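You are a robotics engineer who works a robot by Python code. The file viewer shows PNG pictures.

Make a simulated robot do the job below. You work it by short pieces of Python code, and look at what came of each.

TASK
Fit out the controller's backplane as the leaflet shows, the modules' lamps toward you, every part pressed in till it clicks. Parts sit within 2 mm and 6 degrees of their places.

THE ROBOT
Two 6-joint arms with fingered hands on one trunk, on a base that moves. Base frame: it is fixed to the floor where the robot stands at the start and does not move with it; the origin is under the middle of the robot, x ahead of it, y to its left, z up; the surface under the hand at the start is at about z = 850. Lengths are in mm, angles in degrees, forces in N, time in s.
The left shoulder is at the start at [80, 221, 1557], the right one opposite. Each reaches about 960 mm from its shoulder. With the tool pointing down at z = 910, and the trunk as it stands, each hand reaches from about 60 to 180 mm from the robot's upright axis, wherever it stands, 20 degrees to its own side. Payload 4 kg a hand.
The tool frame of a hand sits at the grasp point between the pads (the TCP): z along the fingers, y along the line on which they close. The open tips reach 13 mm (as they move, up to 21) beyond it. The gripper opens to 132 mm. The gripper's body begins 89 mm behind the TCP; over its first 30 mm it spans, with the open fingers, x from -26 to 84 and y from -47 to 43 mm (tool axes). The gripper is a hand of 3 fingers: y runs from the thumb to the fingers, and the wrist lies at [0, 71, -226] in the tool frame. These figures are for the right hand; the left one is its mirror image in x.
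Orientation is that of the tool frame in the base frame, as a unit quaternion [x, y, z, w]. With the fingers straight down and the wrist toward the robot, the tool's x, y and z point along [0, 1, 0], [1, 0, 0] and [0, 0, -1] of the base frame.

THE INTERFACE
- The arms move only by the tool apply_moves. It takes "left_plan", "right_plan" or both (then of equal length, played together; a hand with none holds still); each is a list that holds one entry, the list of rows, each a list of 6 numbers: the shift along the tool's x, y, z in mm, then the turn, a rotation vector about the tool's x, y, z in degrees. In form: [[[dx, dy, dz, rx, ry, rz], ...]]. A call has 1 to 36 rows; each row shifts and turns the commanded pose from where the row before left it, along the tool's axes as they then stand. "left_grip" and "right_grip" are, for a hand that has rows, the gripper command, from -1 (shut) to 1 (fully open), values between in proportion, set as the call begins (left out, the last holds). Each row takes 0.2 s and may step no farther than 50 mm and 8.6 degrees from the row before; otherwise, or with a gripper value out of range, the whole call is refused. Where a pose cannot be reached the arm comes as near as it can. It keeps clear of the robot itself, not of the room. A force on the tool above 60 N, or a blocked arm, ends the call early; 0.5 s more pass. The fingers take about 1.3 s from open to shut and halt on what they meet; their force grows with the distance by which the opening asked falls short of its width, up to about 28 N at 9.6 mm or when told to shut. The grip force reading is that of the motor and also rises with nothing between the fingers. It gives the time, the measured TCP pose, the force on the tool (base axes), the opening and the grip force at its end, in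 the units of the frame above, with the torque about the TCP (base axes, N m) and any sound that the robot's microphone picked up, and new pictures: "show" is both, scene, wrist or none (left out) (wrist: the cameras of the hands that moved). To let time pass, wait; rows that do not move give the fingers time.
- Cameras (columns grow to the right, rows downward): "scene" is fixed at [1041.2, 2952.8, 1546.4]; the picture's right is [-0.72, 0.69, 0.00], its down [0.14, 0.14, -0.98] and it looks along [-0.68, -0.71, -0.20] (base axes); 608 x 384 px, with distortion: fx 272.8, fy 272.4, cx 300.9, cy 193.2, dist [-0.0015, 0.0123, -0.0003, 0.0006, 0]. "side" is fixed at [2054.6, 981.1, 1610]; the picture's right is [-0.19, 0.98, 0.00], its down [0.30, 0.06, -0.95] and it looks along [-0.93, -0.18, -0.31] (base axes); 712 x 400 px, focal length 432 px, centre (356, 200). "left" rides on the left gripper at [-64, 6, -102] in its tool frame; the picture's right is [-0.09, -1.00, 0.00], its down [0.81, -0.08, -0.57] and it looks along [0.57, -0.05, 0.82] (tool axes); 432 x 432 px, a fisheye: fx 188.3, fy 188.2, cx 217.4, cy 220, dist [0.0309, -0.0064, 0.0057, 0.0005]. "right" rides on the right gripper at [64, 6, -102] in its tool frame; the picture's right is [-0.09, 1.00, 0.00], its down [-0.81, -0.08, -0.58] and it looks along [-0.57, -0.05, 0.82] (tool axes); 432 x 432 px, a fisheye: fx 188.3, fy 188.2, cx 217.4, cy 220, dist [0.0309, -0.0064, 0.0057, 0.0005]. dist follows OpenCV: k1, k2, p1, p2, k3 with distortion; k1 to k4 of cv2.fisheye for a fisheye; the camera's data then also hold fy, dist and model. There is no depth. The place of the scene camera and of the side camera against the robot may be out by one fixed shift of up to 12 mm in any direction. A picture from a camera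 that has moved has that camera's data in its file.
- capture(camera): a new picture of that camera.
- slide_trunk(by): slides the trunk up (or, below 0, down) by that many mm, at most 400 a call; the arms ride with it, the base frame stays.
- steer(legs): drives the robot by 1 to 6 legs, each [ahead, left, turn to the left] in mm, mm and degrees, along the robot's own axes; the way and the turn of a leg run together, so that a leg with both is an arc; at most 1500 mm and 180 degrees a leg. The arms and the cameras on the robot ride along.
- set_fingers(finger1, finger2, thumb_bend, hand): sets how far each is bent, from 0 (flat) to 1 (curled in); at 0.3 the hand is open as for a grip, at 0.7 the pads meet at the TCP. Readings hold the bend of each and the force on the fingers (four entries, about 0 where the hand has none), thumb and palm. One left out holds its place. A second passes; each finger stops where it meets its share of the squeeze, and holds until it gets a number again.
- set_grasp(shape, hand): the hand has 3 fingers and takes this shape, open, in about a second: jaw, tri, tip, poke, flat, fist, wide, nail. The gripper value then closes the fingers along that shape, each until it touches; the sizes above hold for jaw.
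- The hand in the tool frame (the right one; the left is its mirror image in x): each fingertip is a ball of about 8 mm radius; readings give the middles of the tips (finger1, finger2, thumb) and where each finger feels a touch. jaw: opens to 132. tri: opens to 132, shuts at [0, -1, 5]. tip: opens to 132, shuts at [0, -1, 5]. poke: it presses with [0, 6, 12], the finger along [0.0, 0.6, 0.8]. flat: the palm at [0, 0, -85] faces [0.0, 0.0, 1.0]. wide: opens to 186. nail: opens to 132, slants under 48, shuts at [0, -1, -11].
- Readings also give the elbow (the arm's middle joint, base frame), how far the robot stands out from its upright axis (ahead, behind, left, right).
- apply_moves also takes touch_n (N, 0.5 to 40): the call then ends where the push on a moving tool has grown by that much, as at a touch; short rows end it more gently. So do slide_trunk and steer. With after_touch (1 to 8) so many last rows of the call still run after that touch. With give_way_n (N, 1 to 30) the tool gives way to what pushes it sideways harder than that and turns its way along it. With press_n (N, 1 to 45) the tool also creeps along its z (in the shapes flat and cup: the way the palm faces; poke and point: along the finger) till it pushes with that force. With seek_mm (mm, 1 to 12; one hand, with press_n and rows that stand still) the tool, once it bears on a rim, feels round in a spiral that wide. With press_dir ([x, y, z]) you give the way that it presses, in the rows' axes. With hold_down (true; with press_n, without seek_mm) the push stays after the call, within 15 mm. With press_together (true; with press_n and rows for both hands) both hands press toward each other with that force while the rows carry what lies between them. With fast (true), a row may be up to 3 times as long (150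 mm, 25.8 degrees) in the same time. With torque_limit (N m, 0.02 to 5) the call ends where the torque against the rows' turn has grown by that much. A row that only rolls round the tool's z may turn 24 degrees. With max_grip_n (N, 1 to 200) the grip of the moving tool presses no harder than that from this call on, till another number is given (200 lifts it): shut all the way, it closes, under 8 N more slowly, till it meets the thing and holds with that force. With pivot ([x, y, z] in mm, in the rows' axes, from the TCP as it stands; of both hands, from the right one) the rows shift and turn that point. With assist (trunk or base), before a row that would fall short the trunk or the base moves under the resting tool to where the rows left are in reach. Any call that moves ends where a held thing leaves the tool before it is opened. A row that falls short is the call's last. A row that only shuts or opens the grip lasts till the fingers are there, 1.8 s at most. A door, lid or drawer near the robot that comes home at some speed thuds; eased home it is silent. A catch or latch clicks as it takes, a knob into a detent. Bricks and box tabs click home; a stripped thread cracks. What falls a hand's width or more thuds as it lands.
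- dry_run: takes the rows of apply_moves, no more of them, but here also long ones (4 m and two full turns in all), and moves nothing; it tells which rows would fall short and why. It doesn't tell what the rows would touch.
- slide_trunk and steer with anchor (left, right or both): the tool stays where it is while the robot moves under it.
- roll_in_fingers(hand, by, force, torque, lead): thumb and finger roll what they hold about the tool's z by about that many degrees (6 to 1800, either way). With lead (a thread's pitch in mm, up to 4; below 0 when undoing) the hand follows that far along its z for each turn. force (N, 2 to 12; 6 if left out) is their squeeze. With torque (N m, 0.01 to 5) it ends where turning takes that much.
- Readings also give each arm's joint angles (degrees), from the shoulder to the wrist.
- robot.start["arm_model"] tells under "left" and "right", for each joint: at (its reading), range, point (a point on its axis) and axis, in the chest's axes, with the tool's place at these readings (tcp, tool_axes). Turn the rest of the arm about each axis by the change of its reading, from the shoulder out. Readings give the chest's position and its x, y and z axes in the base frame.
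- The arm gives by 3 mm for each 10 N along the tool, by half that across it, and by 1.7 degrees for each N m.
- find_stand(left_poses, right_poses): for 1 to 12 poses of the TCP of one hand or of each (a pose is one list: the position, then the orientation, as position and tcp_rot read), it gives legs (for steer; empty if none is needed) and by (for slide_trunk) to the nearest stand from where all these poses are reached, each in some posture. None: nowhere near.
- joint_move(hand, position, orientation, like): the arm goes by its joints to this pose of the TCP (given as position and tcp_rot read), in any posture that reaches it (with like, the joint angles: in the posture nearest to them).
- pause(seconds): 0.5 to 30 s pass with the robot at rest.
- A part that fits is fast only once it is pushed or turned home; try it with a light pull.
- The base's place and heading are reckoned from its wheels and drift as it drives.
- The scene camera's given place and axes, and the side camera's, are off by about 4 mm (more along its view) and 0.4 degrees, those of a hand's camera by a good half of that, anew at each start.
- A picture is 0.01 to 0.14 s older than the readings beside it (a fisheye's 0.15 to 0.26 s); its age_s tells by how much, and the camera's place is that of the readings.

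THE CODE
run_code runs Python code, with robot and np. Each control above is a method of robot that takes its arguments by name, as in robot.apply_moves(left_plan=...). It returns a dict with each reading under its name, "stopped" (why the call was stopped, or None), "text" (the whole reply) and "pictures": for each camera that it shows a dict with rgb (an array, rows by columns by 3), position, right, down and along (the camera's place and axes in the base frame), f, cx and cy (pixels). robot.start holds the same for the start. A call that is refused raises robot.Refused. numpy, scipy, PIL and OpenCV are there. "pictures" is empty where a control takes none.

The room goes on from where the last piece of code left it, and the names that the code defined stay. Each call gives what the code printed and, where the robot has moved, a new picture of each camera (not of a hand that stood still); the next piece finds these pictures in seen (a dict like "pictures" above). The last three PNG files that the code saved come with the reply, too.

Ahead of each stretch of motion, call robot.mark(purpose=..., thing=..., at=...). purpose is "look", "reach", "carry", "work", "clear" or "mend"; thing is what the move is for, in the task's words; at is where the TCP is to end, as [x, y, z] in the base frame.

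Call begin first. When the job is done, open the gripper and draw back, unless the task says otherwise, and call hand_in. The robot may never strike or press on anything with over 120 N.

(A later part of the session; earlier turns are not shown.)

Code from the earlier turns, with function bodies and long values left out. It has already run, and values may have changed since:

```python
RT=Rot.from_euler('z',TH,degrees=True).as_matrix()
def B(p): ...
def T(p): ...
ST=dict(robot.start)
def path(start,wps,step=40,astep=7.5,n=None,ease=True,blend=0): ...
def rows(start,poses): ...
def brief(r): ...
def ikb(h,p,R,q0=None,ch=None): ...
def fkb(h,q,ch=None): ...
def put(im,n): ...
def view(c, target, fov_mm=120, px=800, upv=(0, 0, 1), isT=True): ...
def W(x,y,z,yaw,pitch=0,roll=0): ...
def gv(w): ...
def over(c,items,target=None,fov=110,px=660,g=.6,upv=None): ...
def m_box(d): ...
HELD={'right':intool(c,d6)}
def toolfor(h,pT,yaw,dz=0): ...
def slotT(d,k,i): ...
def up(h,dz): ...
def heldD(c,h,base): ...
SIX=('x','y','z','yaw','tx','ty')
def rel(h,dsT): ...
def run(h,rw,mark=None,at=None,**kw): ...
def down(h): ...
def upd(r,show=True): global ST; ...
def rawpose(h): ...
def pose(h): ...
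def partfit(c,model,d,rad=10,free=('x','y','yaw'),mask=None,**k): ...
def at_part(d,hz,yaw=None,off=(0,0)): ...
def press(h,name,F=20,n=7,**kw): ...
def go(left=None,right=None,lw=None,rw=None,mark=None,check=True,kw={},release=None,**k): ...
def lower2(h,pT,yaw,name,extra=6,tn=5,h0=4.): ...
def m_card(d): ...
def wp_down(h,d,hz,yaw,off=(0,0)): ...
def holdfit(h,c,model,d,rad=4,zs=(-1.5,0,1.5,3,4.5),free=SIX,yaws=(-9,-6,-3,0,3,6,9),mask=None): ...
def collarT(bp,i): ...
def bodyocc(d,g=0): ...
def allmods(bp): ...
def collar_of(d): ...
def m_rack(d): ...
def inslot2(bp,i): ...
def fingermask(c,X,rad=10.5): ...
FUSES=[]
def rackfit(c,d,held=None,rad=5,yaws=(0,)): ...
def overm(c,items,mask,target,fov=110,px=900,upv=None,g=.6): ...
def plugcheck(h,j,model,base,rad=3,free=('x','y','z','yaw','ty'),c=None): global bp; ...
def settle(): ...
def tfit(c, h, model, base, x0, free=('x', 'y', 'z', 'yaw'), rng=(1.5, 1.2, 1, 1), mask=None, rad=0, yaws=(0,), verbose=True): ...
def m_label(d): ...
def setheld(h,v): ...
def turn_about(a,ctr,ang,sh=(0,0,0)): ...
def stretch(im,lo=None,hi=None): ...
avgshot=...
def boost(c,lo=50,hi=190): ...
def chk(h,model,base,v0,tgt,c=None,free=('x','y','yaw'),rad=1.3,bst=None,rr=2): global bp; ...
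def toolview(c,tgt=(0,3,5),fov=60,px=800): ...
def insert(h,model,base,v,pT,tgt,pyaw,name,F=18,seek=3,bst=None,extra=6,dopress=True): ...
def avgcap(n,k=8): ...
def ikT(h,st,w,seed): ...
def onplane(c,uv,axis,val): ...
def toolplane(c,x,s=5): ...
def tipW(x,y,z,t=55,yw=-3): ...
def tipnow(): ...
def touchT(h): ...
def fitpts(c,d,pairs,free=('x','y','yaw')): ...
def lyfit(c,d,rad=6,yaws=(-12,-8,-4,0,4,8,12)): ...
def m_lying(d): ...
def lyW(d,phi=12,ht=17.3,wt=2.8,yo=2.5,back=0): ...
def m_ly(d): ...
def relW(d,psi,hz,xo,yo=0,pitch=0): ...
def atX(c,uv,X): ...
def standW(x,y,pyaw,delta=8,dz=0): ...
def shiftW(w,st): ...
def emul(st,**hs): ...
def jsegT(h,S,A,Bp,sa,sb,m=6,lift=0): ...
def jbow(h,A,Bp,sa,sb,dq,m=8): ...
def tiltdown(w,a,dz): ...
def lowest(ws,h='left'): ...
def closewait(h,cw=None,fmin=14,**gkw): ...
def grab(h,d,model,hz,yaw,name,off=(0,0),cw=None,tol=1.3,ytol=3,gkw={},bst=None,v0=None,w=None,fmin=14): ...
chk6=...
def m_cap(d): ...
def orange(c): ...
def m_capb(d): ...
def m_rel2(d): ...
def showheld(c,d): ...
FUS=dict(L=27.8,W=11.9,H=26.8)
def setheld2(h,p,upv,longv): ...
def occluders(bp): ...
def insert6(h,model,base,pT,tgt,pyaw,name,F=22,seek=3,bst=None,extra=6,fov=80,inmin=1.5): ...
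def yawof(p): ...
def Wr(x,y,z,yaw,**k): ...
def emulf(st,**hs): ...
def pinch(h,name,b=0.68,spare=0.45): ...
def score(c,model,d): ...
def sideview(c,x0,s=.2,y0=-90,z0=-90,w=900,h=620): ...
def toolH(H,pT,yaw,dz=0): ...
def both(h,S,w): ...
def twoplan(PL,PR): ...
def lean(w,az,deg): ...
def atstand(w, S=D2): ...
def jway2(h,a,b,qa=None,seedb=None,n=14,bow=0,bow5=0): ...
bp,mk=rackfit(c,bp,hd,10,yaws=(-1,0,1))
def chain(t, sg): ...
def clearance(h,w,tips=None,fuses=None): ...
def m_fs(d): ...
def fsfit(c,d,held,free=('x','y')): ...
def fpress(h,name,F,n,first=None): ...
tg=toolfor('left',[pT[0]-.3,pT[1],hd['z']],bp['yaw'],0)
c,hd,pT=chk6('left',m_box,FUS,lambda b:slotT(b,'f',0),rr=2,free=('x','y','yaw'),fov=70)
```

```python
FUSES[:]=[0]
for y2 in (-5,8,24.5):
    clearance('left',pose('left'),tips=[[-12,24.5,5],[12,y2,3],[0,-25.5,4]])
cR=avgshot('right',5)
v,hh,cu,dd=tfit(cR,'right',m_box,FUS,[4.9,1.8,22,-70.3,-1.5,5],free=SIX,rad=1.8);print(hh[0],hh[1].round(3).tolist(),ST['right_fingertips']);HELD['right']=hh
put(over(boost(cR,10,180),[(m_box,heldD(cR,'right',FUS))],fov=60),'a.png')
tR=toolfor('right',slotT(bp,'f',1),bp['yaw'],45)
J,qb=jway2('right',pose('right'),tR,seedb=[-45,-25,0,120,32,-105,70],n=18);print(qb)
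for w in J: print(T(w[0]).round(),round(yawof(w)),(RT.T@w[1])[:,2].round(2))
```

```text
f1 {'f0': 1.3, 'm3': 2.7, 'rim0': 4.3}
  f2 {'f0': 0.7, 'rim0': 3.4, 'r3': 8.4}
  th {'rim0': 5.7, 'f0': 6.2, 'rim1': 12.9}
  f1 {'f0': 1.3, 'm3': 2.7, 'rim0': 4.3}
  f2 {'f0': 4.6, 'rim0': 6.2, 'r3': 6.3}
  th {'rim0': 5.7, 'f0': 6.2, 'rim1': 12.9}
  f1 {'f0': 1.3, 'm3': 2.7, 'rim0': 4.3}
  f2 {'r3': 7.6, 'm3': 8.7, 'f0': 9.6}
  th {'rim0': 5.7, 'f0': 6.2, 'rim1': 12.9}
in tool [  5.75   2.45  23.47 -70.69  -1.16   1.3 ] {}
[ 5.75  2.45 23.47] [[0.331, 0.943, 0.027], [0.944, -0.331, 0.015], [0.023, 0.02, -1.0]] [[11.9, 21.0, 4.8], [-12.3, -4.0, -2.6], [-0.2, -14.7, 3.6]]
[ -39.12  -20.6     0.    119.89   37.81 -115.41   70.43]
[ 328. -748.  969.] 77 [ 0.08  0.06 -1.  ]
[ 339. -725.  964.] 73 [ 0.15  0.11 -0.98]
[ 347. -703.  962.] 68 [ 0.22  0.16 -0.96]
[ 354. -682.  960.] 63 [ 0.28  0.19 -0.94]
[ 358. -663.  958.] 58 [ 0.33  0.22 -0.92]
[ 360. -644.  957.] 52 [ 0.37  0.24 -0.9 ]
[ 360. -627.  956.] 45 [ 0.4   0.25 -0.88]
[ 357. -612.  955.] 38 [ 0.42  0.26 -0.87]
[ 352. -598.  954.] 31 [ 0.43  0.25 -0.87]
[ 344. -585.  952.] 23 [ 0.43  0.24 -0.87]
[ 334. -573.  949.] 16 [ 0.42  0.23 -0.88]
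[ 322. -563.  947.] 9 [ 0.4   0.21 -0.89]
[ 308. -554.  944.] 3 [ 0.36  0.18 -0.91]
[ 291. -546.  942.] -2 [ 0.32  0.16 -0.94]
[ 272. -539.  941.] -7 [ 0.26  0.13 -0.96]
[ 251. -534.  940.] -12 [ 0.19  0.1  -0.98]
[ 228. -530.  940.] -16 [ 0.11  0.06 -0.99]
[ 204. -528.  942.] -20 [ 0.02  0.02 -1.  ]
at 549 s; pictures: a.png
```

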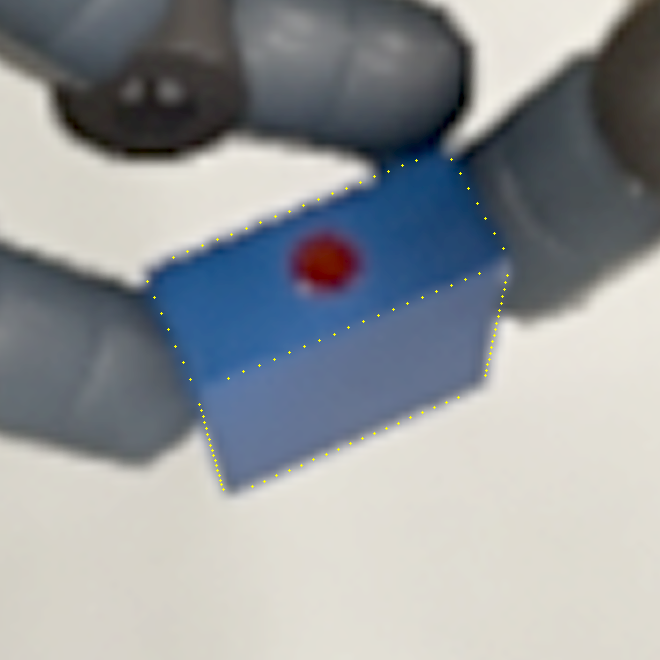

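```python
for ty in (1.3,3,5):
    v,h2,cu,dd=tfit(cR,'right',m_box,FUS,[5.5,2.3,23.2,-70.5,-1.2,ty],free=('x','y','z','yaw','tx'))
    print('ty',ty)
    for i in (1,2):
        w=toolH(h2,slotT(bp,'f',i),bp['yaw'],-8.5);clearance('right',w,fuses=list(range(i)));print('   j',ikb('right',*w,q0=[-45,-25,0,120,32,-105,70]))
```

```text
in tool [  5.75   2.45  23.47 -70.7   -1.15   1.3 ] {}
ty 1.3
  f1 {'rim1': 2.8, 'm5': 3.9, 'm4': 6.9}
  f2 {'rim2': 9.3, 'rim1': 10.0, 'm5': 23.5}
  th {'rim1': 3.0, 'rim2': 13.3, 'rim0': 13.9}
   j (array([ -39.14,  -20.41,    0.  ,  110.83,   35.68, -108.29,   64.73]), 1.3433283305771276e-11)
  f1 {'rim2': 2.8, 'm5': 3.9, 'rim3': 12.9}
  f2 {'rim3': 9.3, 'rim2': 10.0, 'm5': 27.4}
  th {'rim2': 3.0, 'rim3': 13.3, 'rim1': 13.9}
   j (array([ -33.78,  -23.01,    0.  ,  112.65,   33.97, -110.71,   59.59]), 4.878739221427772e-13)
in tool [  5.49   2.15  23.84 -71.43  -1.06   3.  ] {}
ty 3
  f1 {'rim1': 3.7, 'm5': 6.1, 'm4': 8.0}
  f2 {'rim2': 9.3, 'rim1': 10.0, 'm5': 25.1}
  th {'rim1': 2.9, 'rim2': 13.2, 'rim0': 13.9}
   j (array([ -40.4 ,  -21.1 ,    0.  ,  111.67,   34.42, -107.09,   64.55]), 1.384260566714708e-07)
  f1 {'rim2': 3.7, 'm5': 6.0, 'rim3': 13.7}
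  f2 {'rim3': 9.3, 'rim2': 10.0, 'm5': 28.6}
  th {'rim2': 2.9, 'rim3': 13.2, 'rim1': 13.9}
   j (array([ -35.03,  -23.78,    0.  ,  113.51,   32.81, -109.36,   59.35]), 1.902285072118223e-09)
in tool [  5.23   1.88  24.29 -72.41  -0.95   5.  ] {}
ty 5
  f1 {'rim1': 4.7, 'm5': 8.5, 'm4': 9.6}
  f2 {'rim2': 9.4, 'rim1': 10.1, 'm5': 27.1}
  th {'rim1': 2.8, 'rim2': 13.1, 'rim0': 13.9}
   j (array([ -41.99,  -21.88,    0.  ,  112.59,   32.89, -105.71,   64.39]), 2.855303120643655e-12)
  f1 {'rim2': 4.7, 'm5': 8.3, 'f1': 14.3}
  f2 {'rim3': 9.4, 'rim2': 10.1, 'f1': 29.4}
  th {'rim2': 2.8, 'rim3': 13.1, 'rim1': 13.9}
   j (array([ -36.63,  -24.66,    0.  ,  114.46,   31.4 , -107.79,   59.13]), 1.9404831764956447e-08)
at 549 s; pictures: none, as the robot has not moved
```

```python
F=np.array(ST['left_force']);d=np.array([F[0]/5,F[1]/5,F[2]/2.3])
robot.mark(purpose='clear',thing='white fuse',at=[float(v) for v in pose('left')[0]+[0,0,32]])
r=upd(robot.apply_moves(left_plan=[[[float(v) for v in np.r_[pose('left')[1].T@d+[0,-1,0],0,0,0]],[0.]*6,[0.]*6]],left_grip=gv(34)),False);brief(r);print(r['left_fingertips'],r['left_finger forces'])
if max(r['left_finger forces'])<2:
    r=upd(robot.slide_trunk(by=32),False);brief(r);print(r['chest position'],r['left_finger forces'])
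    tR=toolfor('right',slotT(bp,'f',1),bp['yaw'],42)
    J,qb=jway2('right',pose('right'),tR,seedb=[-45,-25,0,120,32,-105,70],n=18);print(qb)
    J=[(w[0]+B([-45,-25,8])*np.sin(np.pi*((i+1)/18)**1.5),w[1]) for i,w in enumerate(J)]
    q=ST['right_joint angles']
    for w in J: q,e=ikb('right',*w,q0=q);print(T(w[0]).round(),round(yawof(w)),(RT.T@w[1])[:,2].round(2),q.round(),round(e))
```

```text
t 550.1 stopped None
left T [ 203.04 -489.33  887.1 ] yaw 16.5 z [ 0.07 -0.02 -1.  ] F [ 0.18  0.24 -0.1 ] tq [-0.02 -0.03  0.04] w 34.8 g 0.0
right T [ 315.64 -770.52  974.6 ] yaw 80.8 z [-0.  0. -1.] F [-0.42 -0.56 -0.4 ] tq [-0.   -0.02  0.  ] w 15.5 g 28.8
[[-11.1, 30.0, 4.8], [12.1, 20.5, 4.2], [-0.3, -25.0, 4.3]] [0.1, 0.0, 0.0, 0.0, 0.0, 0.0]
t 551.1 stopped None
left T [ 203.46 -489.77  918.7 ] yaw 16.5 z [ 0.07 -0.02 -1.  ] F [-0.6  1.2 -0.3] tq [-0.01  0.01 -0.01] w 34.7 g 0.0
right T [ 315.36 -770.56 1005.9 ] yaw 80.8 z [-0.  0. -1.] F [-0.34  0.38  0.6 ] tq [ 0.05 -0.04  0.01] w 15.5 g 27.7
[-393.8, -292.6, 1545.5] [0.1, 0.1, 0.0, 0.1, 0.1, 0.1]
[ -39.26  -20.72    0.    114.23   36.36 -110.71   66.76]
[ 326. -749.  999.] 77 [ 0.08  0.06 -1.  ] [  -5.  -19.    0.  124.  -37. -109.  -83.] 0
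[ 333. -729.  993.] 73 [ 0.15  0.11 -0.98] [  -6.  -20.    0.  124.  -33. -109.  -74.] 0
[ 337. -709.  989.] 69 [ 0.21  0.15 -0.97] [  -8.  -21.    0.  124.  -29. -109.  -66.] 0
[ 339. -691.  986.] 64 [ 0.27  0.19 -0.95] [ -10.  -22.    0.  124.  -24. -109.  -57.] 0
[ 337. -675.  983.] 59 [ 0.31  0.22 -0.92] [ -11.  -23.    0.  124.  -20. -109.  -49.] 0
[ 333. -659.  981.] 53 [ 0.35  0.24 -0.9 ] [ -13.  -24.    0.  125.  -16. -109.  -40.] 0
[ 327. -645.  979.] 47 [ 0.38  0.25 -0.89] [ -15.  -25.    0.  125.  -12. -109.  -32.] 0
[ 320. -632.  977.] 40 [ 0.4   0.26 -0.88] [ -17.  -26.    0.  125.   -7. -109.  -23.] 0
[ 310. -621.  974.] 33 [ 0.42  0.26 -0.87] [ -19.  -27.    0.  125.   -3. -109.  -14.] 0
[ 300. -609.  971.] 25 [ 0.42  0.25 -0.87] [ -21.  -28.    0.  125.    1. -109.   -5.] 0
[ 289. -599.  967.] 18 [ 0.41  0.23 -0.88] [ -24.  -28.    0.  125.    6. -109.    4.] 0
[ 277. -588.  963.] 11 [ 0.39  0.21 -0.9 ] [ -27.  -28.    0.  124.   10. -109.   13.] 0
[ 265. -578.  958.] 5 [ 0.36  0.19 -0.92] [ -29.  -28.    0.  123.   15. -109.   22.] 0
[ 253. -567.  953.] -1 [ 0.31  0.16 -0.94] [ -32.  -27.    0.  122.   19. -109.   32.] 0
[ 241. -557.  949.] -6 [ 0.26  0.13 -0.96] [ -34.  -26.    0.  121.   23. -109.   41.] 0
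[ 229. -547.  944.] -11 [ 0.19  0.1  -0.98] [ -36.  -24.    0.  119.   28. -110.   50.] 0
[ 217. -537.  941.] -16 [ 0.11  0.06 -0.99] [ -38.  -23.    0.  117.   32. -110.   58.] 0
[ 204. -528.  939.] -20 [ 0.02  0.02 -1.  ] [ -39.  -21.    0.  114.   36. -111.   67.] 0
at 551 s; pictures: scene, right, left, side
```

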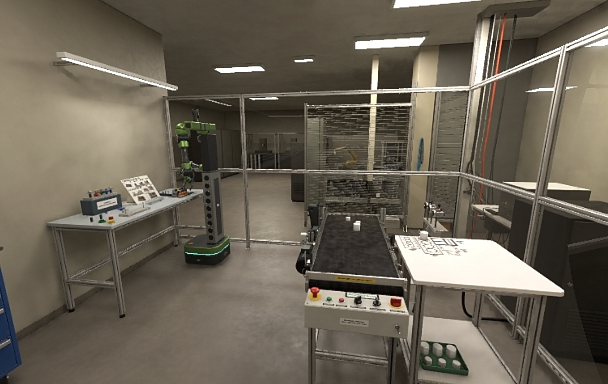

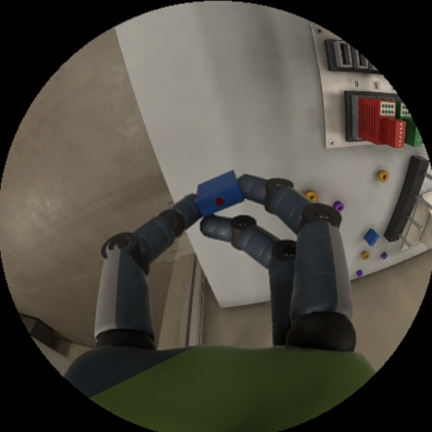

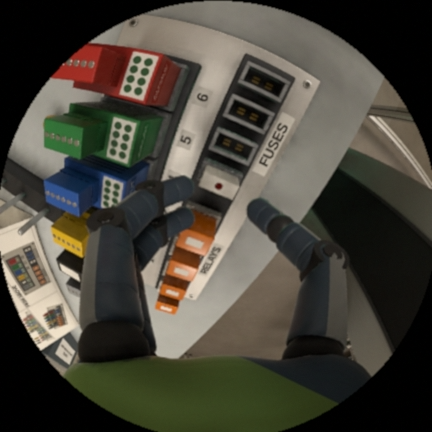

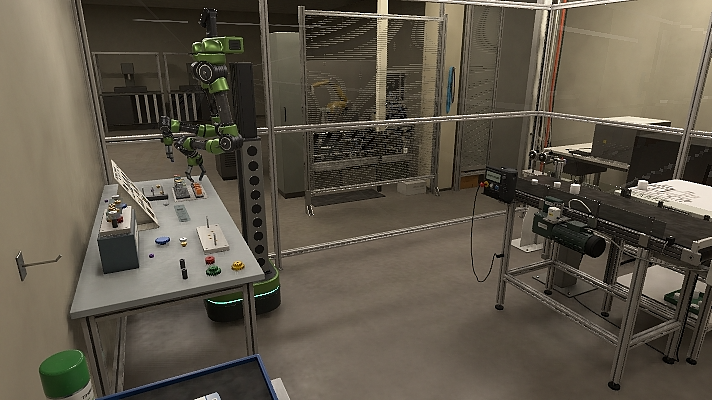

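```python
q0=np.array(ST['left_joint angles']);print(q0)
q1=q0.copy();q1[0]=0;q1[1]=-13;q1[3]=119;q1[5]=-110
eL=fkb('left',q1);print(T(eL[0]),yawof(eL),(RT.T@eL[1])[:,2])
a=up('left',25)
JL,_=jway2('left',a,eL,seedb=q1,n=9,bow=22)
PL=[up('left',10),a]+JL
print([T(w[0]).round().tolist() for w in PL])
pl=twoplan(PL,J);print([round(max(np.linalg.norm(np.array(pl[k][0])[:,3:],axis=1)),1) for k in pl],[round(max(np.linalg.norm(np.array(pl[k][0])[:,:3],axis=1)),1) for k in pl])
d=robot.dry_run(**pl);print(d['text'][:400])
```

```text
[ -47.3  -18.     0.   109.5   34.7 -104.8   68.2]
[ 388.08 -325.38 1001.56] 61.78472567380428 [ 0.24  0.03 -0.97]
[[203.0, -490.0, 929.0], [203.0, -490.0, 944.0], [229.0, -482.0, 957.0], [254.0, -472.0, 970.0], [278.0, -459.0, 981.0], [301.0, -443.0, 990.0], [322.0, -424.0, 997.0], [342.0, -403.0, 1000.0], [360.0, -379.0, 1002.0], [375.0, -353.0, 1002.0], [388.0, -325.0, 1002.0]]
[np.float64(5.1), np.float64(7.2)] [np.float64(30.6), np.float64(25.2)]
every row is in reach
left fingertips at the last pose, as now bent (base frame): [[-1.0, -515.0, 1003.0], [-5.0, -492.0, 998.0], [-52.0, -510.0, 994.0]]
right fingertips at the last pose, as now bent (base frame): [[-283.0, -496.0, 935.0], [-314.0, -479.0, 942.0], [-305.0, -465.0, 935.0]]
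at 551 s; pictures: scene, side
```

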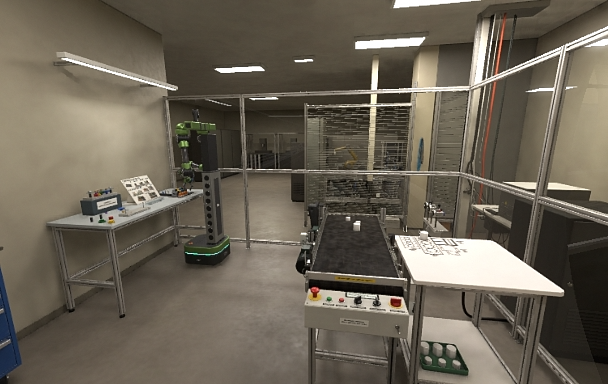

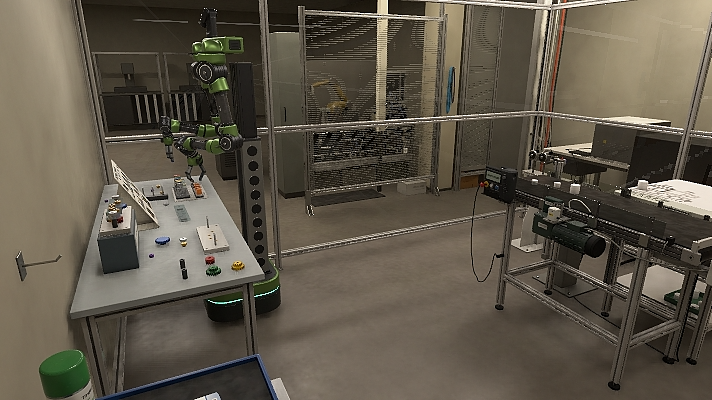

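```python
for j1,j2,j4 in ((25,-13,119),(25,-8,115),(18,-8,115)):
    q1=q0.copy();q1[0]=j1;q1[1]=j2;q1[3]=j4;q1[5]=-104
    eL=fkb('left',q1);print(T(eL[0]),yawof(eL),(RT.T@eL[1])[:,2])
    JL,_=jway2('left',a,eL,seedb=q1,n=12,bow=25)
    PL=[up('left',10),a]+JL
    pl=twoplan(PL,J);d=robot.dry_run(**pl);print(d['text'][:200])
    if d['text'].startswith('every row'): break
print([T(w[0]).round().tolist() for w in PL])
if d['text'].startswith('every row'):
    robot.mark(purpose='carry',thing='blue fuse',at=[float(v) for v in J[-1][0]])
    r=upd(robot.apply_moves(**pl),False);brief(r);print(r['right_fingertips'],r['right_finger forces'])
    settle();c=avgshot('right',5)
    v,hh,cu,dd=tfit(c,'right',m_box,FUS,[5.6,2.3,23.5,-70.7,-1.1,2],free=SIX,rad=1.2);HELD['right']=hh
    c,hd,pT=chk6('right',m_box,FUS,lambda b:slotT(b,'f',1),c=c,rr=5,free=('x','y','yaw'),fov=140)
```

```text
[ 403.49 -180.2  1005.38] 90.84918327887566 [ 0.28  0.17 -0.95]
every row is in reach
left fingertips at the last pose, as now bent (base frame): [[126.0, -426.0, 1008.0], [112.0, -408.0, 1001.0], [79.0, -448.0, 997.0]]
right fingertips at the last pose, as now be
[[203.0, -490.0, 929.0], [203.0, -490.0, 944.0], [231.0, -480.0, 955.0], [259.0, -467.0, 965.0], [285.0, -451.0, 975.0], [310.0, -431.0, 984.0], [332.0, -408.0, 991.0], [352.0, -382.0, 997.0], [370.0, -353.0, 1002.0], [384.0, -322.0, 1005.0], [395.0, -288.0, 1006.0], [402.0, -253.0, 1006.0], [405.0, -217.0, 1006.0], [403.0, -180.0, 1005.0]]
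t 555.5 stopped None
left T [ 404.92 -180.41 1004.2 ] yaw 90.6 z [ 0.28  0.16 -0.95] F [ 0.92  0.56 -0.6 ] tq [-0.01 -0.01  0.02] w 34.7 g 0.0
right T [ 202.84 -525.15  939.9 ] yaw -20.0 z [ 0.03  0.02 -1.  ] F [-0.26 -0.18  0.3 ] tq [ 0.01  0.02 -0.04] w 15.4 g 28.1
[[11.9, 21.0, 4.8], [-12.3, -4.0, -2.6], [-0.2, -14.7, 3.6]] [21.6, 0.0, 0.0, 0.1, 21.6, 0.1]
in tool [  7.93   3.83  21.94 -69.79   0.46  -2.78] {}
held {'x': 210.27, 'y': -519.42, 'z': 918.35, 'yaw': 0.16, 'tx': 1.45, 'ty': -4.28} [ 7.92  3.83 21.94]
rack {'x': 296.9, 'y': -451.49, 'z': 875.47, 'yaw': -1.1}
to go [ -1.76  -3.38 -44.48] dyaw -1.2592862013759003
at 556 s; pictures: scene, right, left, side, a.png
```

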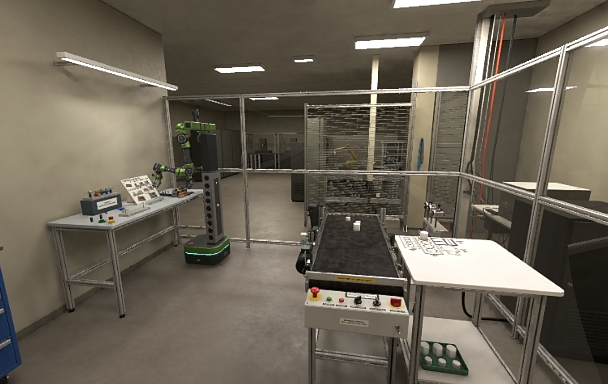

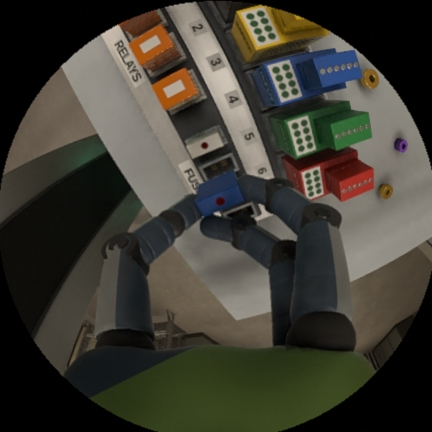

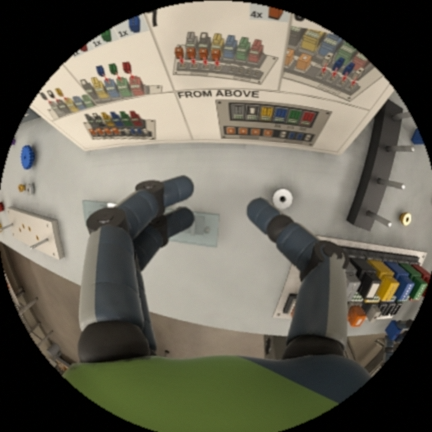

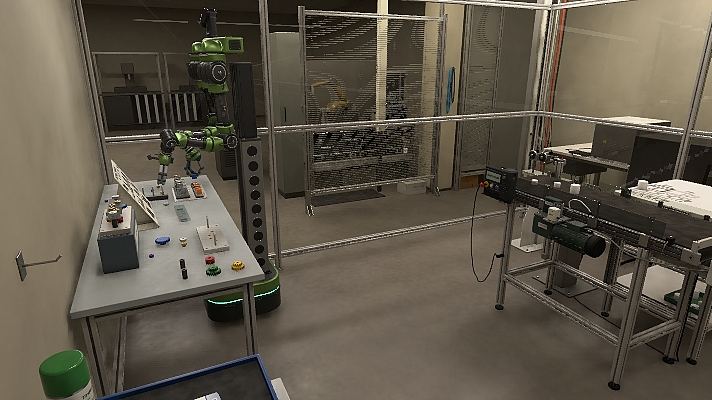

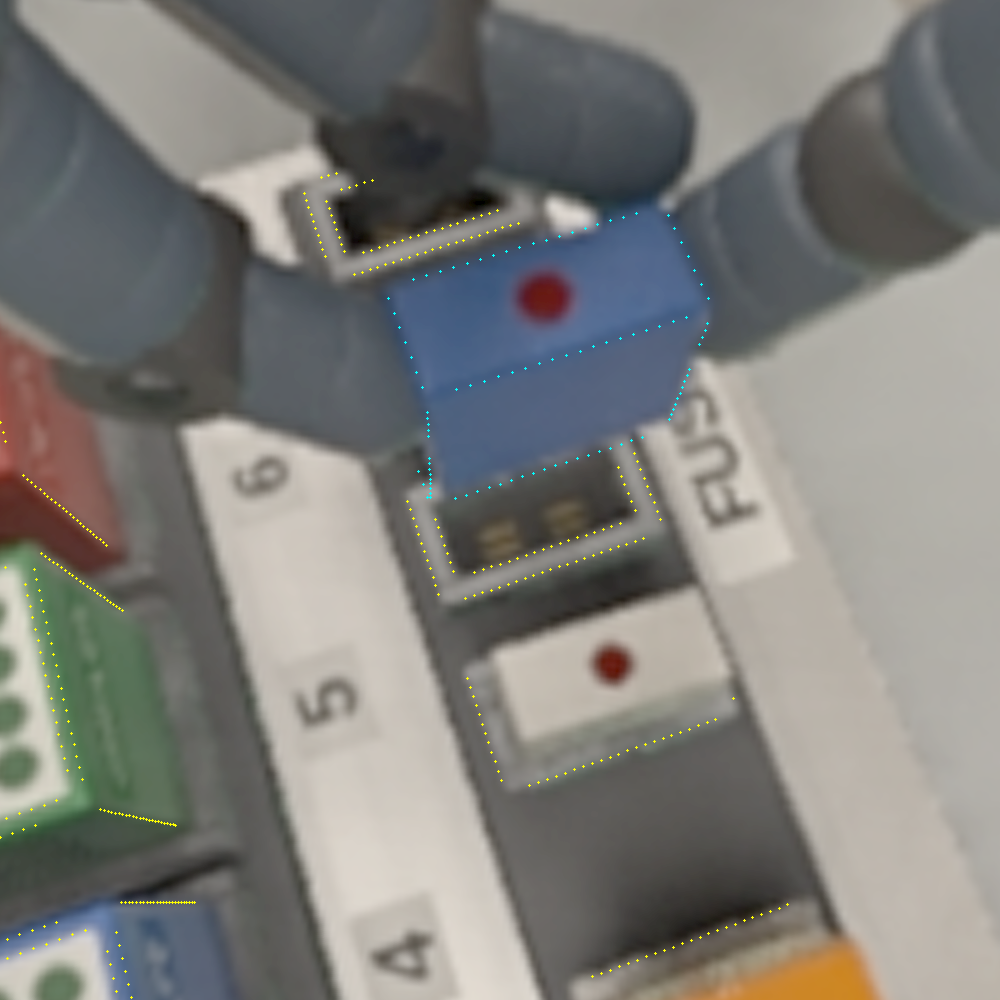

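```python
def blue(c):
    im=c['rgb'].astype(float);b=np.clip((im[...,2]-im[...,0])/(im.sum(-1)/3+8)*300,0,255);g=np.clip(im.mean(-1)*1.8,0,255)
    return dict(c,rgb=np.stack([b,g,b],-1).astype(np.uint8))
cb=blue(c)
v,hh,cu,dd=tfit(cb,'right',m_box,FUS,[5.75,2.45,23.47,-70.7,-1.15,1.5],free=SIX,rng=(1,1,1))
v,hh,cu,dd=tfit([cb][0],'right',m_box,FUS,[5.6,2.3,23.6,-70.9,-1.1,2.2],free=('x','y','yaw'),rng=(1,1,1));HELD['right']=hh
a1=over(cb,[(m_box,heldD(c,'right',FUS))],fov=60);a2=over(c,[(m_box,heldD(c,'right',FUS))],fov=60)
put(np.hstack([a1,a2]),'a.png')
cl=avgshot('left',6);vw=view(cl,[490,-190,900],fov_mm=190,px=900);put(vw['rgb'],'b.png')
```

```text
in tool [  6.55   2.74  23.05 -69.99  -1.33   1.98] {}
in tool [  6.36   2.64  23.6  -70.22  -1.1    2.2 ] {}
at 556 s; pictures: a.png, b.png
```

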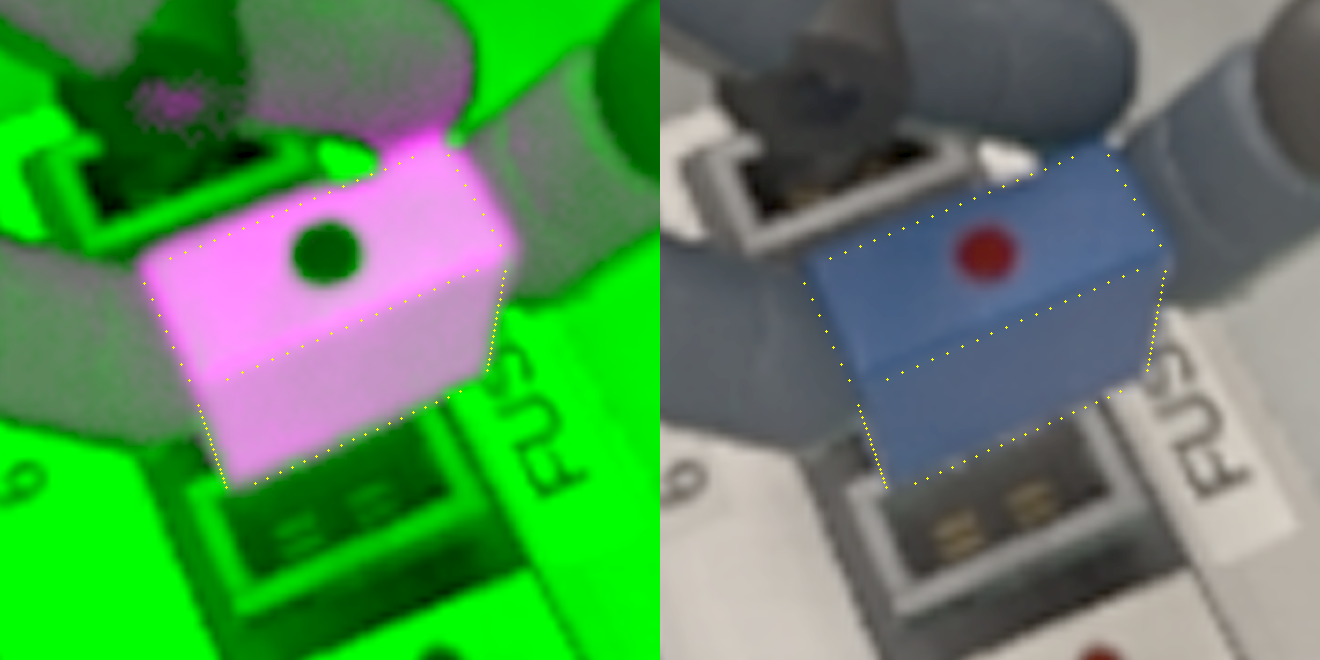

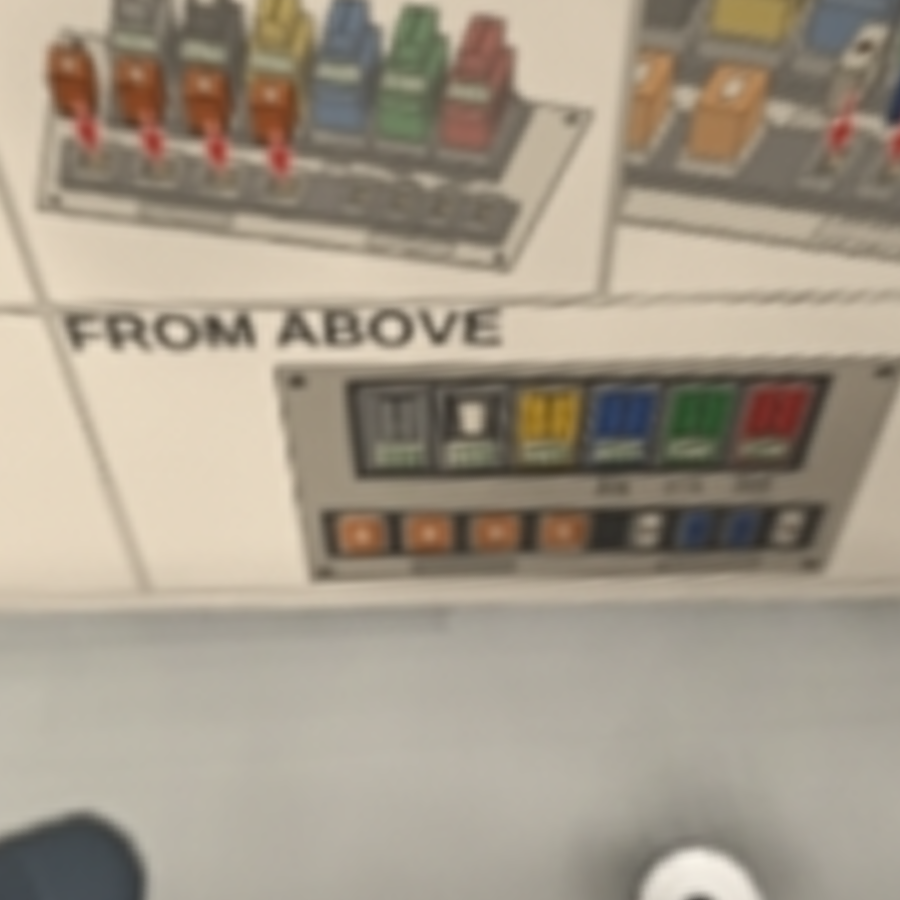

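```python
setheld('right',[5.9,2.45,23.5,-70.4,-1.1,2.0])
pT=slotT(bp,'f',1);t1=toolfor('right',pT,bp['yaw'],10)
r=go(right=[t1],mark=('carry','blue fuse'),step=15)
settle();c,hd,pT=chk6('right',m_box,FUS,lambda b:slotT(b,'f',1),free=('x','y','yaw'),fov=80)
print(ST['right_fingertips'],ST['right_finger forces'],ST['right_joint angles'])
```

```text
t 557.2 stopped None
left T [ 405.04 -180.25 1004.1 ] yaw 90.6 z [ 0.28  0.16 -0.95] F [ 0.22 -0.54 -0.4 ] tq [ 0.01 -0.01  0.01] w 34.7 g 0.1
right T [ 203.55 -529.05  906.9 ] yaw -21.1 z [ 0.03  0.02 -1.  ] F [ 0.4 -0.3  0.4] tq [0.01 0.01 0.02] w 15.4 g 28.1
held {'x': 208.01, 'y': -524.23, 'z': 883.57, 'yaw': -0.71, 'tx': 0.05, 'ty': 0.12} [ 5.59  2.33 23.49]
rack {'x': 296.58, 'y': -451.95, 'z': 875.11, 'yaw': -1.12}
to go [  0.16   1.   -10.06] dyaw -0.4131785716225096
[[11.9, 21.0, 4.8], [-12.3, -4.0, -2.6], [-0.2, -14.7, 3.6]] [21.6, 0.0, 0.1, 0.1, 21.6, 0.1] [-39.7, -21.4, 0.0, 109.7, 35.1, -105.2, 64.2]
at 558 s; pictures: scene, right, side, a.png
```

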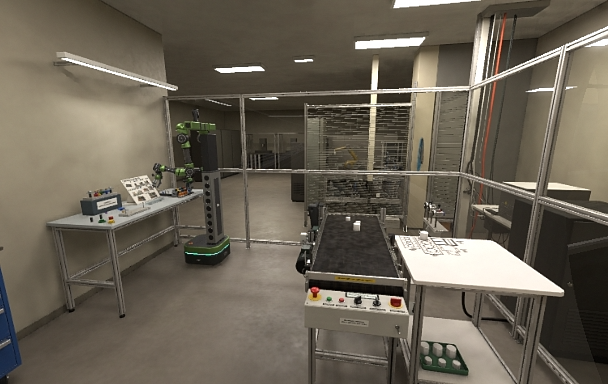

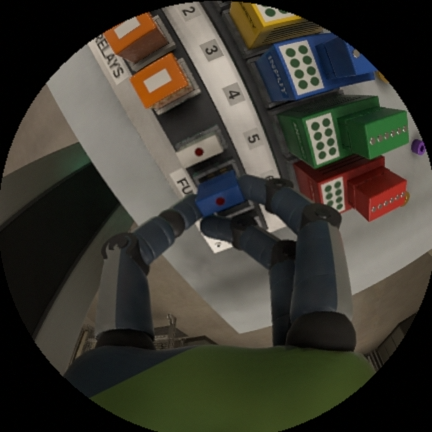

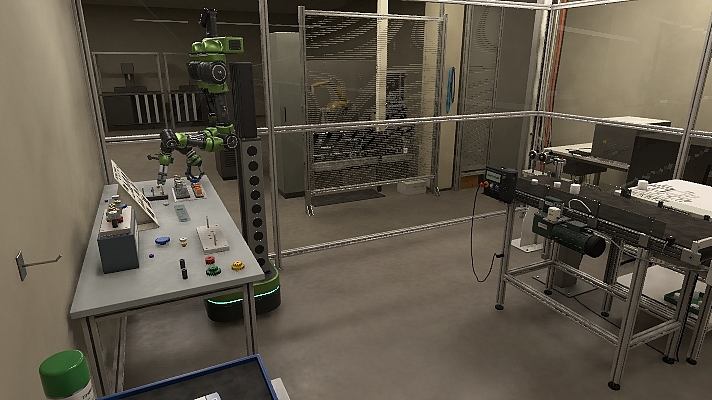

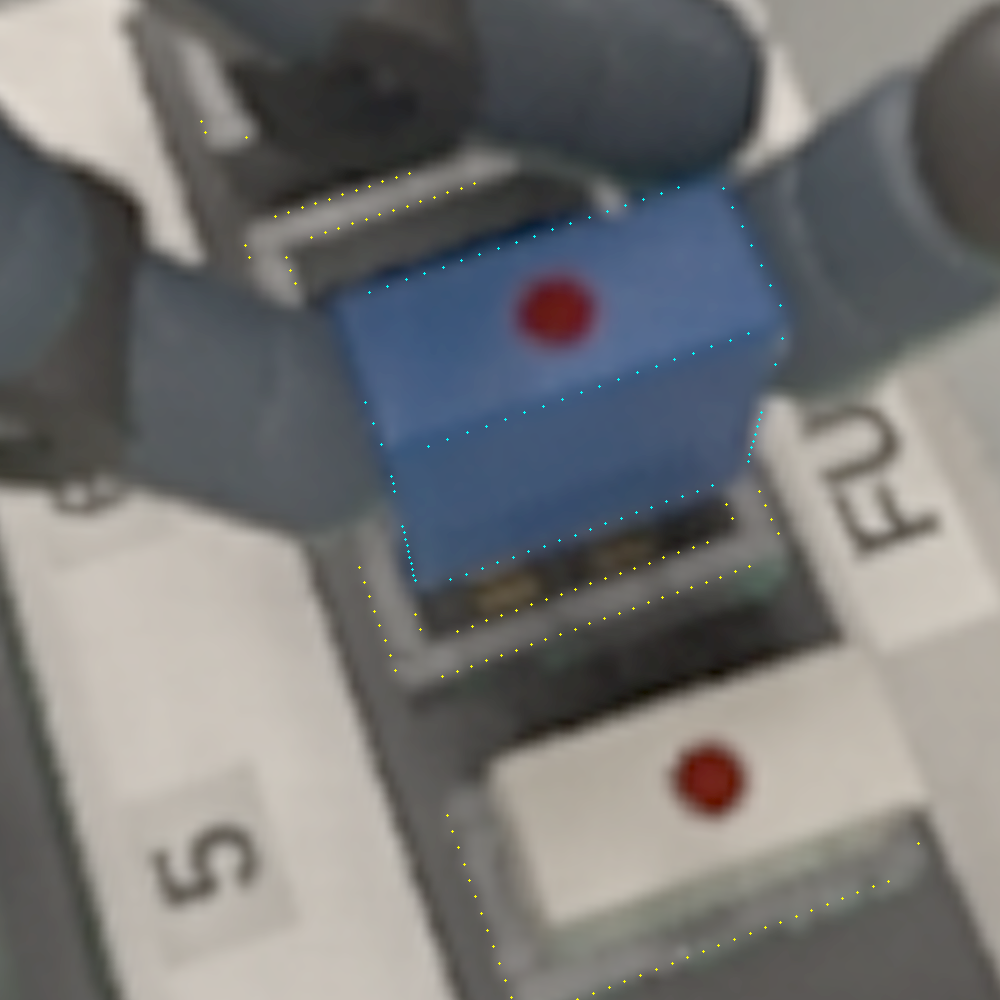

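```python
def fuse_in(h,k,pT,name,bias=(0,0,0),bst=None):
    r=lower2(h,pT+bias,bp['yaw'],name,extra=7,tn=4,h0=3)
    settle();c,hd,pT=chk6(h,m_box,FUS,lambda b:slotT(b,'f',k),rr=2,free=('x','y','yaw'),fov=70,bst=bst)
    e=pT-[hd['x'],hd['y'],hd['z']]
    if np.hypot(*e[:2])>2.2 or e[2]<-3.5: return c,hd,pT,None
    if e[2]>2: r=press(h,name,F=18,n=7)
    else: r=press(h,name,F=18,n=6,seek_mm=2)
    print(ST[h+'_fingertips'],ST[h+'_finger forces'])
    c,hd,pT=chk6(h,m_box,FUS,lambda b:slotT(b,'f',k),rr=2,free=('x','y','yaw'),fov=70,bst=bst)
    return c,hd,pT,r
c,hd,pT,r=fuse_in('right',1,pT,'blue fuse',(0,-.5,0))
```

```text
t 559.7 stopped stopped in row 7 (right hand): the force on the tool changed by as much as was asked; the commanded pose now lies on the row's line, as far along as the tool got
left T [ 405.18 -180.23 1004.  ] yaw 90.6 z [ 0.28  0.16 -0.95] F [-0.14 -0.02  0.4 ] tq [0.   0.02 0.02] w 34.7 g 0.1
right T [ 202.73 -528.81  893.5 ] yaw -21.4 z [ 0.03  0.02 -1.  ] F [ 0.34  0.12 -0.4 ] tq [-0.04 -0.03  0.03] w 15.5 g 28.3
  >> stopped in row 7 (right hand): the force on the tool changed by as much as was asked; the commanded pose now lies on the row's line, as far along as the tool got
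went down 13.3 of gap 10.1
held {'x': 208.31, 'y': -523.45, 'z': 870.87, 'yaw': -1.3, 'tx': 0.04, 'ty': 0.22} [ 5.75  2.49 23.5 ]
rack {'x': 296.77, 'y': -451.77, 'z': 874.92, 'yaw': -0.89}
to go [0.34 0.04 2.46] dyaw 0.4092910406009196
t 561.8 stopped None
left T [ 404.38 -180.63 1004.3 ] yaw 90.6 z [ 0.28  0.16 -0.95] F [ 0.22 -0.54 -0.2 ] tq [ 0.02 -0.01  0.  ] w 34.7 g 0.0
right T [ 202.32 -527.01  885.9 ] yaw -21.5 z [ 0.04  0.03 -1.  ] F [-0.4 -2.7 16.6] tq [ 0.01 -0.09 -0.02] w 16.2 g 27.7
  >> heard: snap
sank 8.2 [-0.65, -0.85, 10.21]
[[12.0, 20.8, 3.4], [-12.3, -4.0, -2.6], [-0.5, -14.9, 3.2]] [28.6, 0.1, 0.0, 0.0, 24.9, 0.0]
held {'x': 207.67, 'y': -523.19, 'z': 863.38, 'yaw': -3.06, 'tx': 0.34, 'ty': -0.13} [ 4.84  2.45 23.46]
rack {'x': 296.44, 'y': -451.38, 'z': 874.59, 'yaw': -1.04}
to go [0.46 0.39 9.61] dyaw 2.0217441655066324
at 562 s; pictures: scene, right, side, a.png
```

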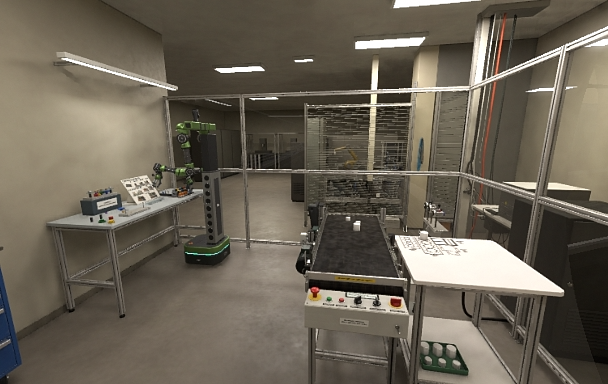

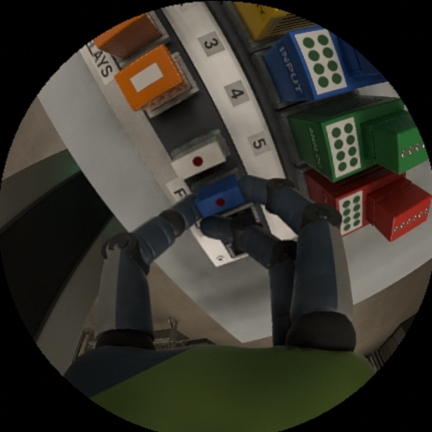

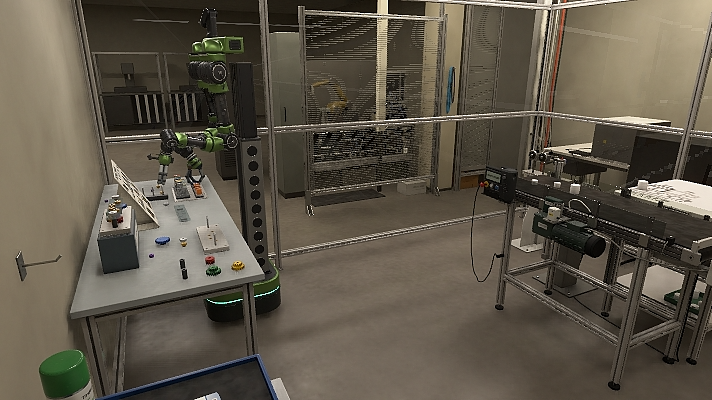

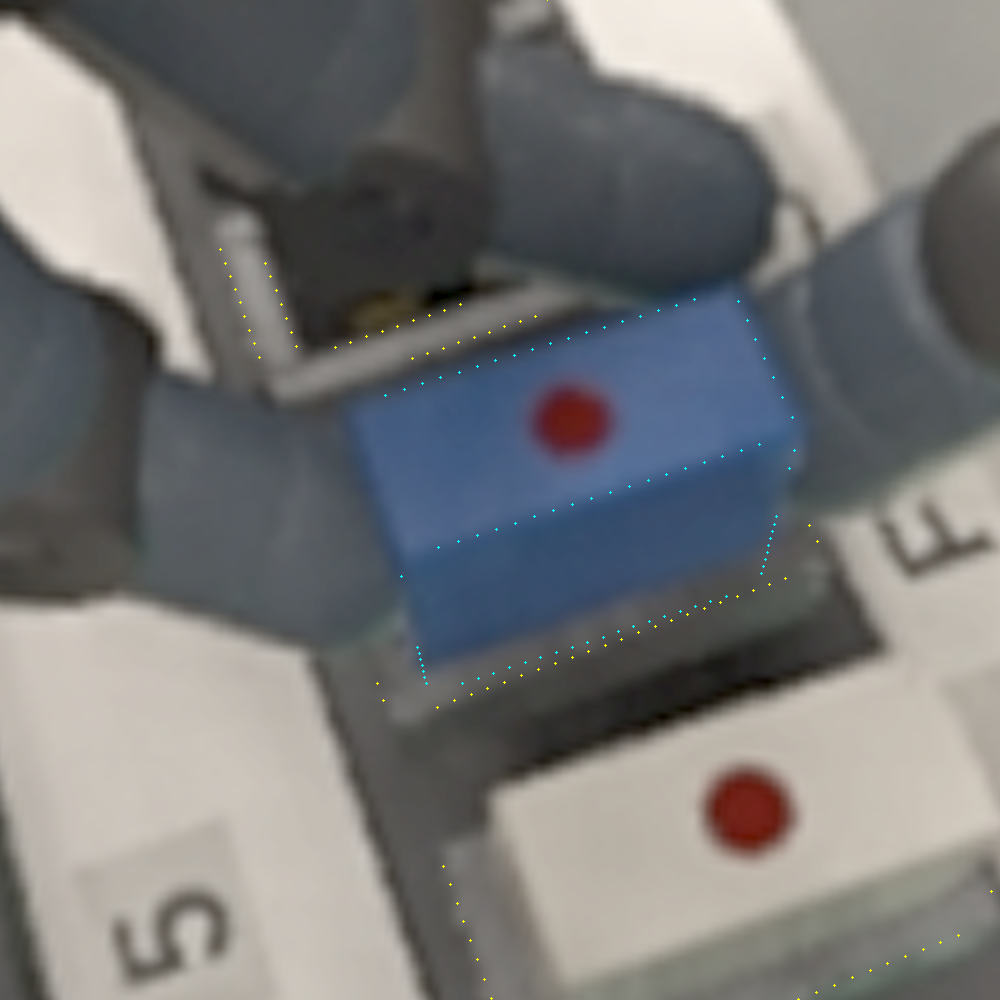

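```python
FUSES[:]=[0,1]
def letgo(h,PLfun,name,w=34,w2=None):
    F=np.array(ST[h+'_force']);d=np.array([F[0]/5,F[1]/5,F[2]/2.8])
    robot.mark(purpose='clear',thing=name,at=[float(v) for v in pose(h)[0]+[0,0,30]])
    rw=[[float(v) for v in np.r_[pose(h)[1].T@d+[0,-1,0],0,0,0]],[0.]*6,[0.]*6]+rel(h,[[-1,0,6],[-1,0,12],[0,0,14]])
    r=upd(robot.apply_moves(**{h+'_plan':[rw],h+'_grip':gv(w)}),False);brief(r);print(r[h+'_fingertips'],r[h+'_finger forces']);return r
FB1=dict(FUS,x=548,y=-484,z=850,yaw=-25.4,tx=0,ty=0)
g=at_part(FB1,88,-41.9,(5.8,0))
p0=pose('right')
way=[(p0[0]+[0,0,38],p0[1]),lean(W(232,-525,965,-30),40,6),lean(W(340,-515,975,-42),30,8),lean(W(470,-497,965,-42),25,4),g]
PL=path(p0,way,blend=.4,step=35);q=ST['right_joint angles']
for w in PL: q,e=ikb('right',*w,q0=q);print(T(w[0]).round(),round(yawof(w)),q.round(),round(e))
print(robot.dry_run(right_plan=[rows(p0,PL)])['text'][:200])
print(ikb('right',*at_part(FB1,25,-41.9,(5.8,0)),q0=q))
```

```text
[ 203. -527.  904.] -22 [ -39.  -21.    0.  109.   35. -105.   64.] 0
[ 210. -527.  935.] -24 [ -38.  -21.    0.  114.   36. -108.   67.] 0
[ 231. -525.  961.] -30 [ -34.  -21.    0.  118.   38. -108.   70.] 0
[ 263. -522.  968.] -34 [ -31.  -18.    0.  117.   38. -109.   71.] 0
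[ 296. -519.  971.] -37 [ -28.  -14.    0.  114.   39. -109.   72.] 0
[ 330. -516.  974.] -41 [ -25.  -10.    0.  111.   39. -108.   74.] 0
[ 364. -512.  973.] -42 [ -24.   -5.    0.  106.   39. -109.   74.] 0
[ 397. -507.  971.] -42 [ -22.    1.    0.  100.   39. -110.   73.] 0
[ 431. -502.  968.] -42 [ -21.    6.    0.   93.   38. -110.   72.] 0
[ 464. -498.  965.] -42 [ -20.   12.    0.   85.   38. -110.   70.] 0
[ 497. -494.  955.] -42 [ -20.   18.    0.   75.   37. -108.   68.] 0
[ 528. -490.  944.] -42 [ -19.   25.    0.   62.   36. -106.   65.] 0
[ 544. -488.  938.] -42 [ -19.   29.    0.   54.   35. -104.   63.] 0
every row is in reach
right fingertips at the last pose, as now bent (base frame): [[-55.0, -751.0, 927.0], [-77.0, -724.0, 935.0], [-64.0, -714.0, 929.0]]
(array([-18.72,  35.91,   0.  ,  31.83,  34.02, -90.37,  53.69]), 1.3479496530238768e-10)
at 562 s; pictures: scene, side
```

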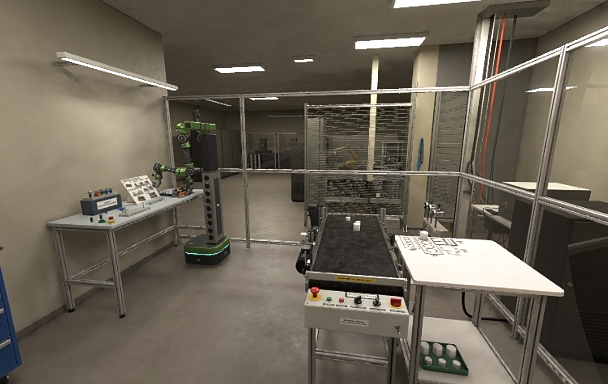

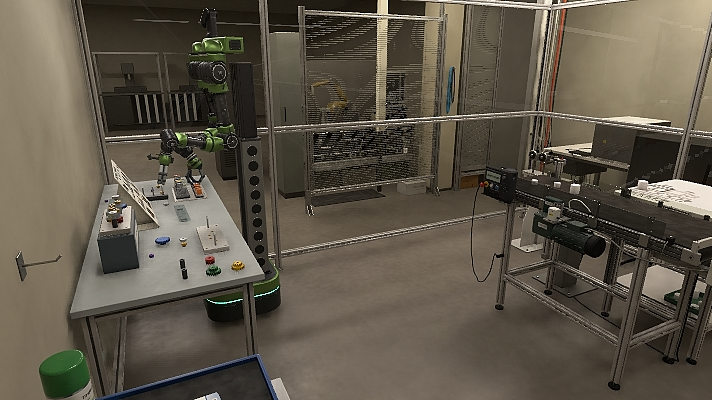

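```python
r=letgo('right',None,'blue fuse')
if not r['stopped'] and max(r['right_finger forces'])<2:
    r=go(right=way[1:],rw=46,mark=('reach','blue fuse'),blend=.4,step=35)
    settle();c=avgshot('right',5);FB1=partfit(c,m_box,FB1,12,yaws=(-6,-3,0,3,6))
    put(over(c,[(m_box,FB1)],fov=200),'a.png')
```

```text
t 563.5 stopped None
left T [ 404.98 -180.33 1004.2 ] yaw 90.6 z [ 0.28  0.16 -0.95] F [ 0.86 -0.52 -0.3 ] tq [ 0.02  0.01 -0.03] w 34.7 g 0.1
right T [ 199.8  -528.38  919.8 ] yaw -21.4 z [ 0.03  0.02 -1.  ] F [ 0.36  0.48 -0.5 ] tq [-0.   -0.02  0.01] w 35.2 g 0.1
[[12.4, 25.3, 4.7], [-12.4, 24.5, 5.1], [0.3, -26.7, 3.2]] [0.0, 0.0, 0.0, 0.0, 0.0, 0.0]
t 567.0 stopped None
left T [ 406.26 -180.28 1004.1 ] yaw 90.6 z [ 0.28  0.16 -0.95] F [-0.3 -0.4  0.7] tq [ 0.01 -0.02  0.03] w 34.7 g 0.1
right T [ 544.68 -487.9   934.8 ] yaw -41.6 z [ 0. -0. -1.] F [0.58 0.44 1.5 ] tq [0. 0. 0.] w 46.2 g 0.1
fit {'x': 545.3, 'y': -482.51, 'z': 850.0, 'yaw': -26.04, 'tx': 0.0, 'ty': 0.0}
at 568 s; pictures: scene, right, side, a.png
```

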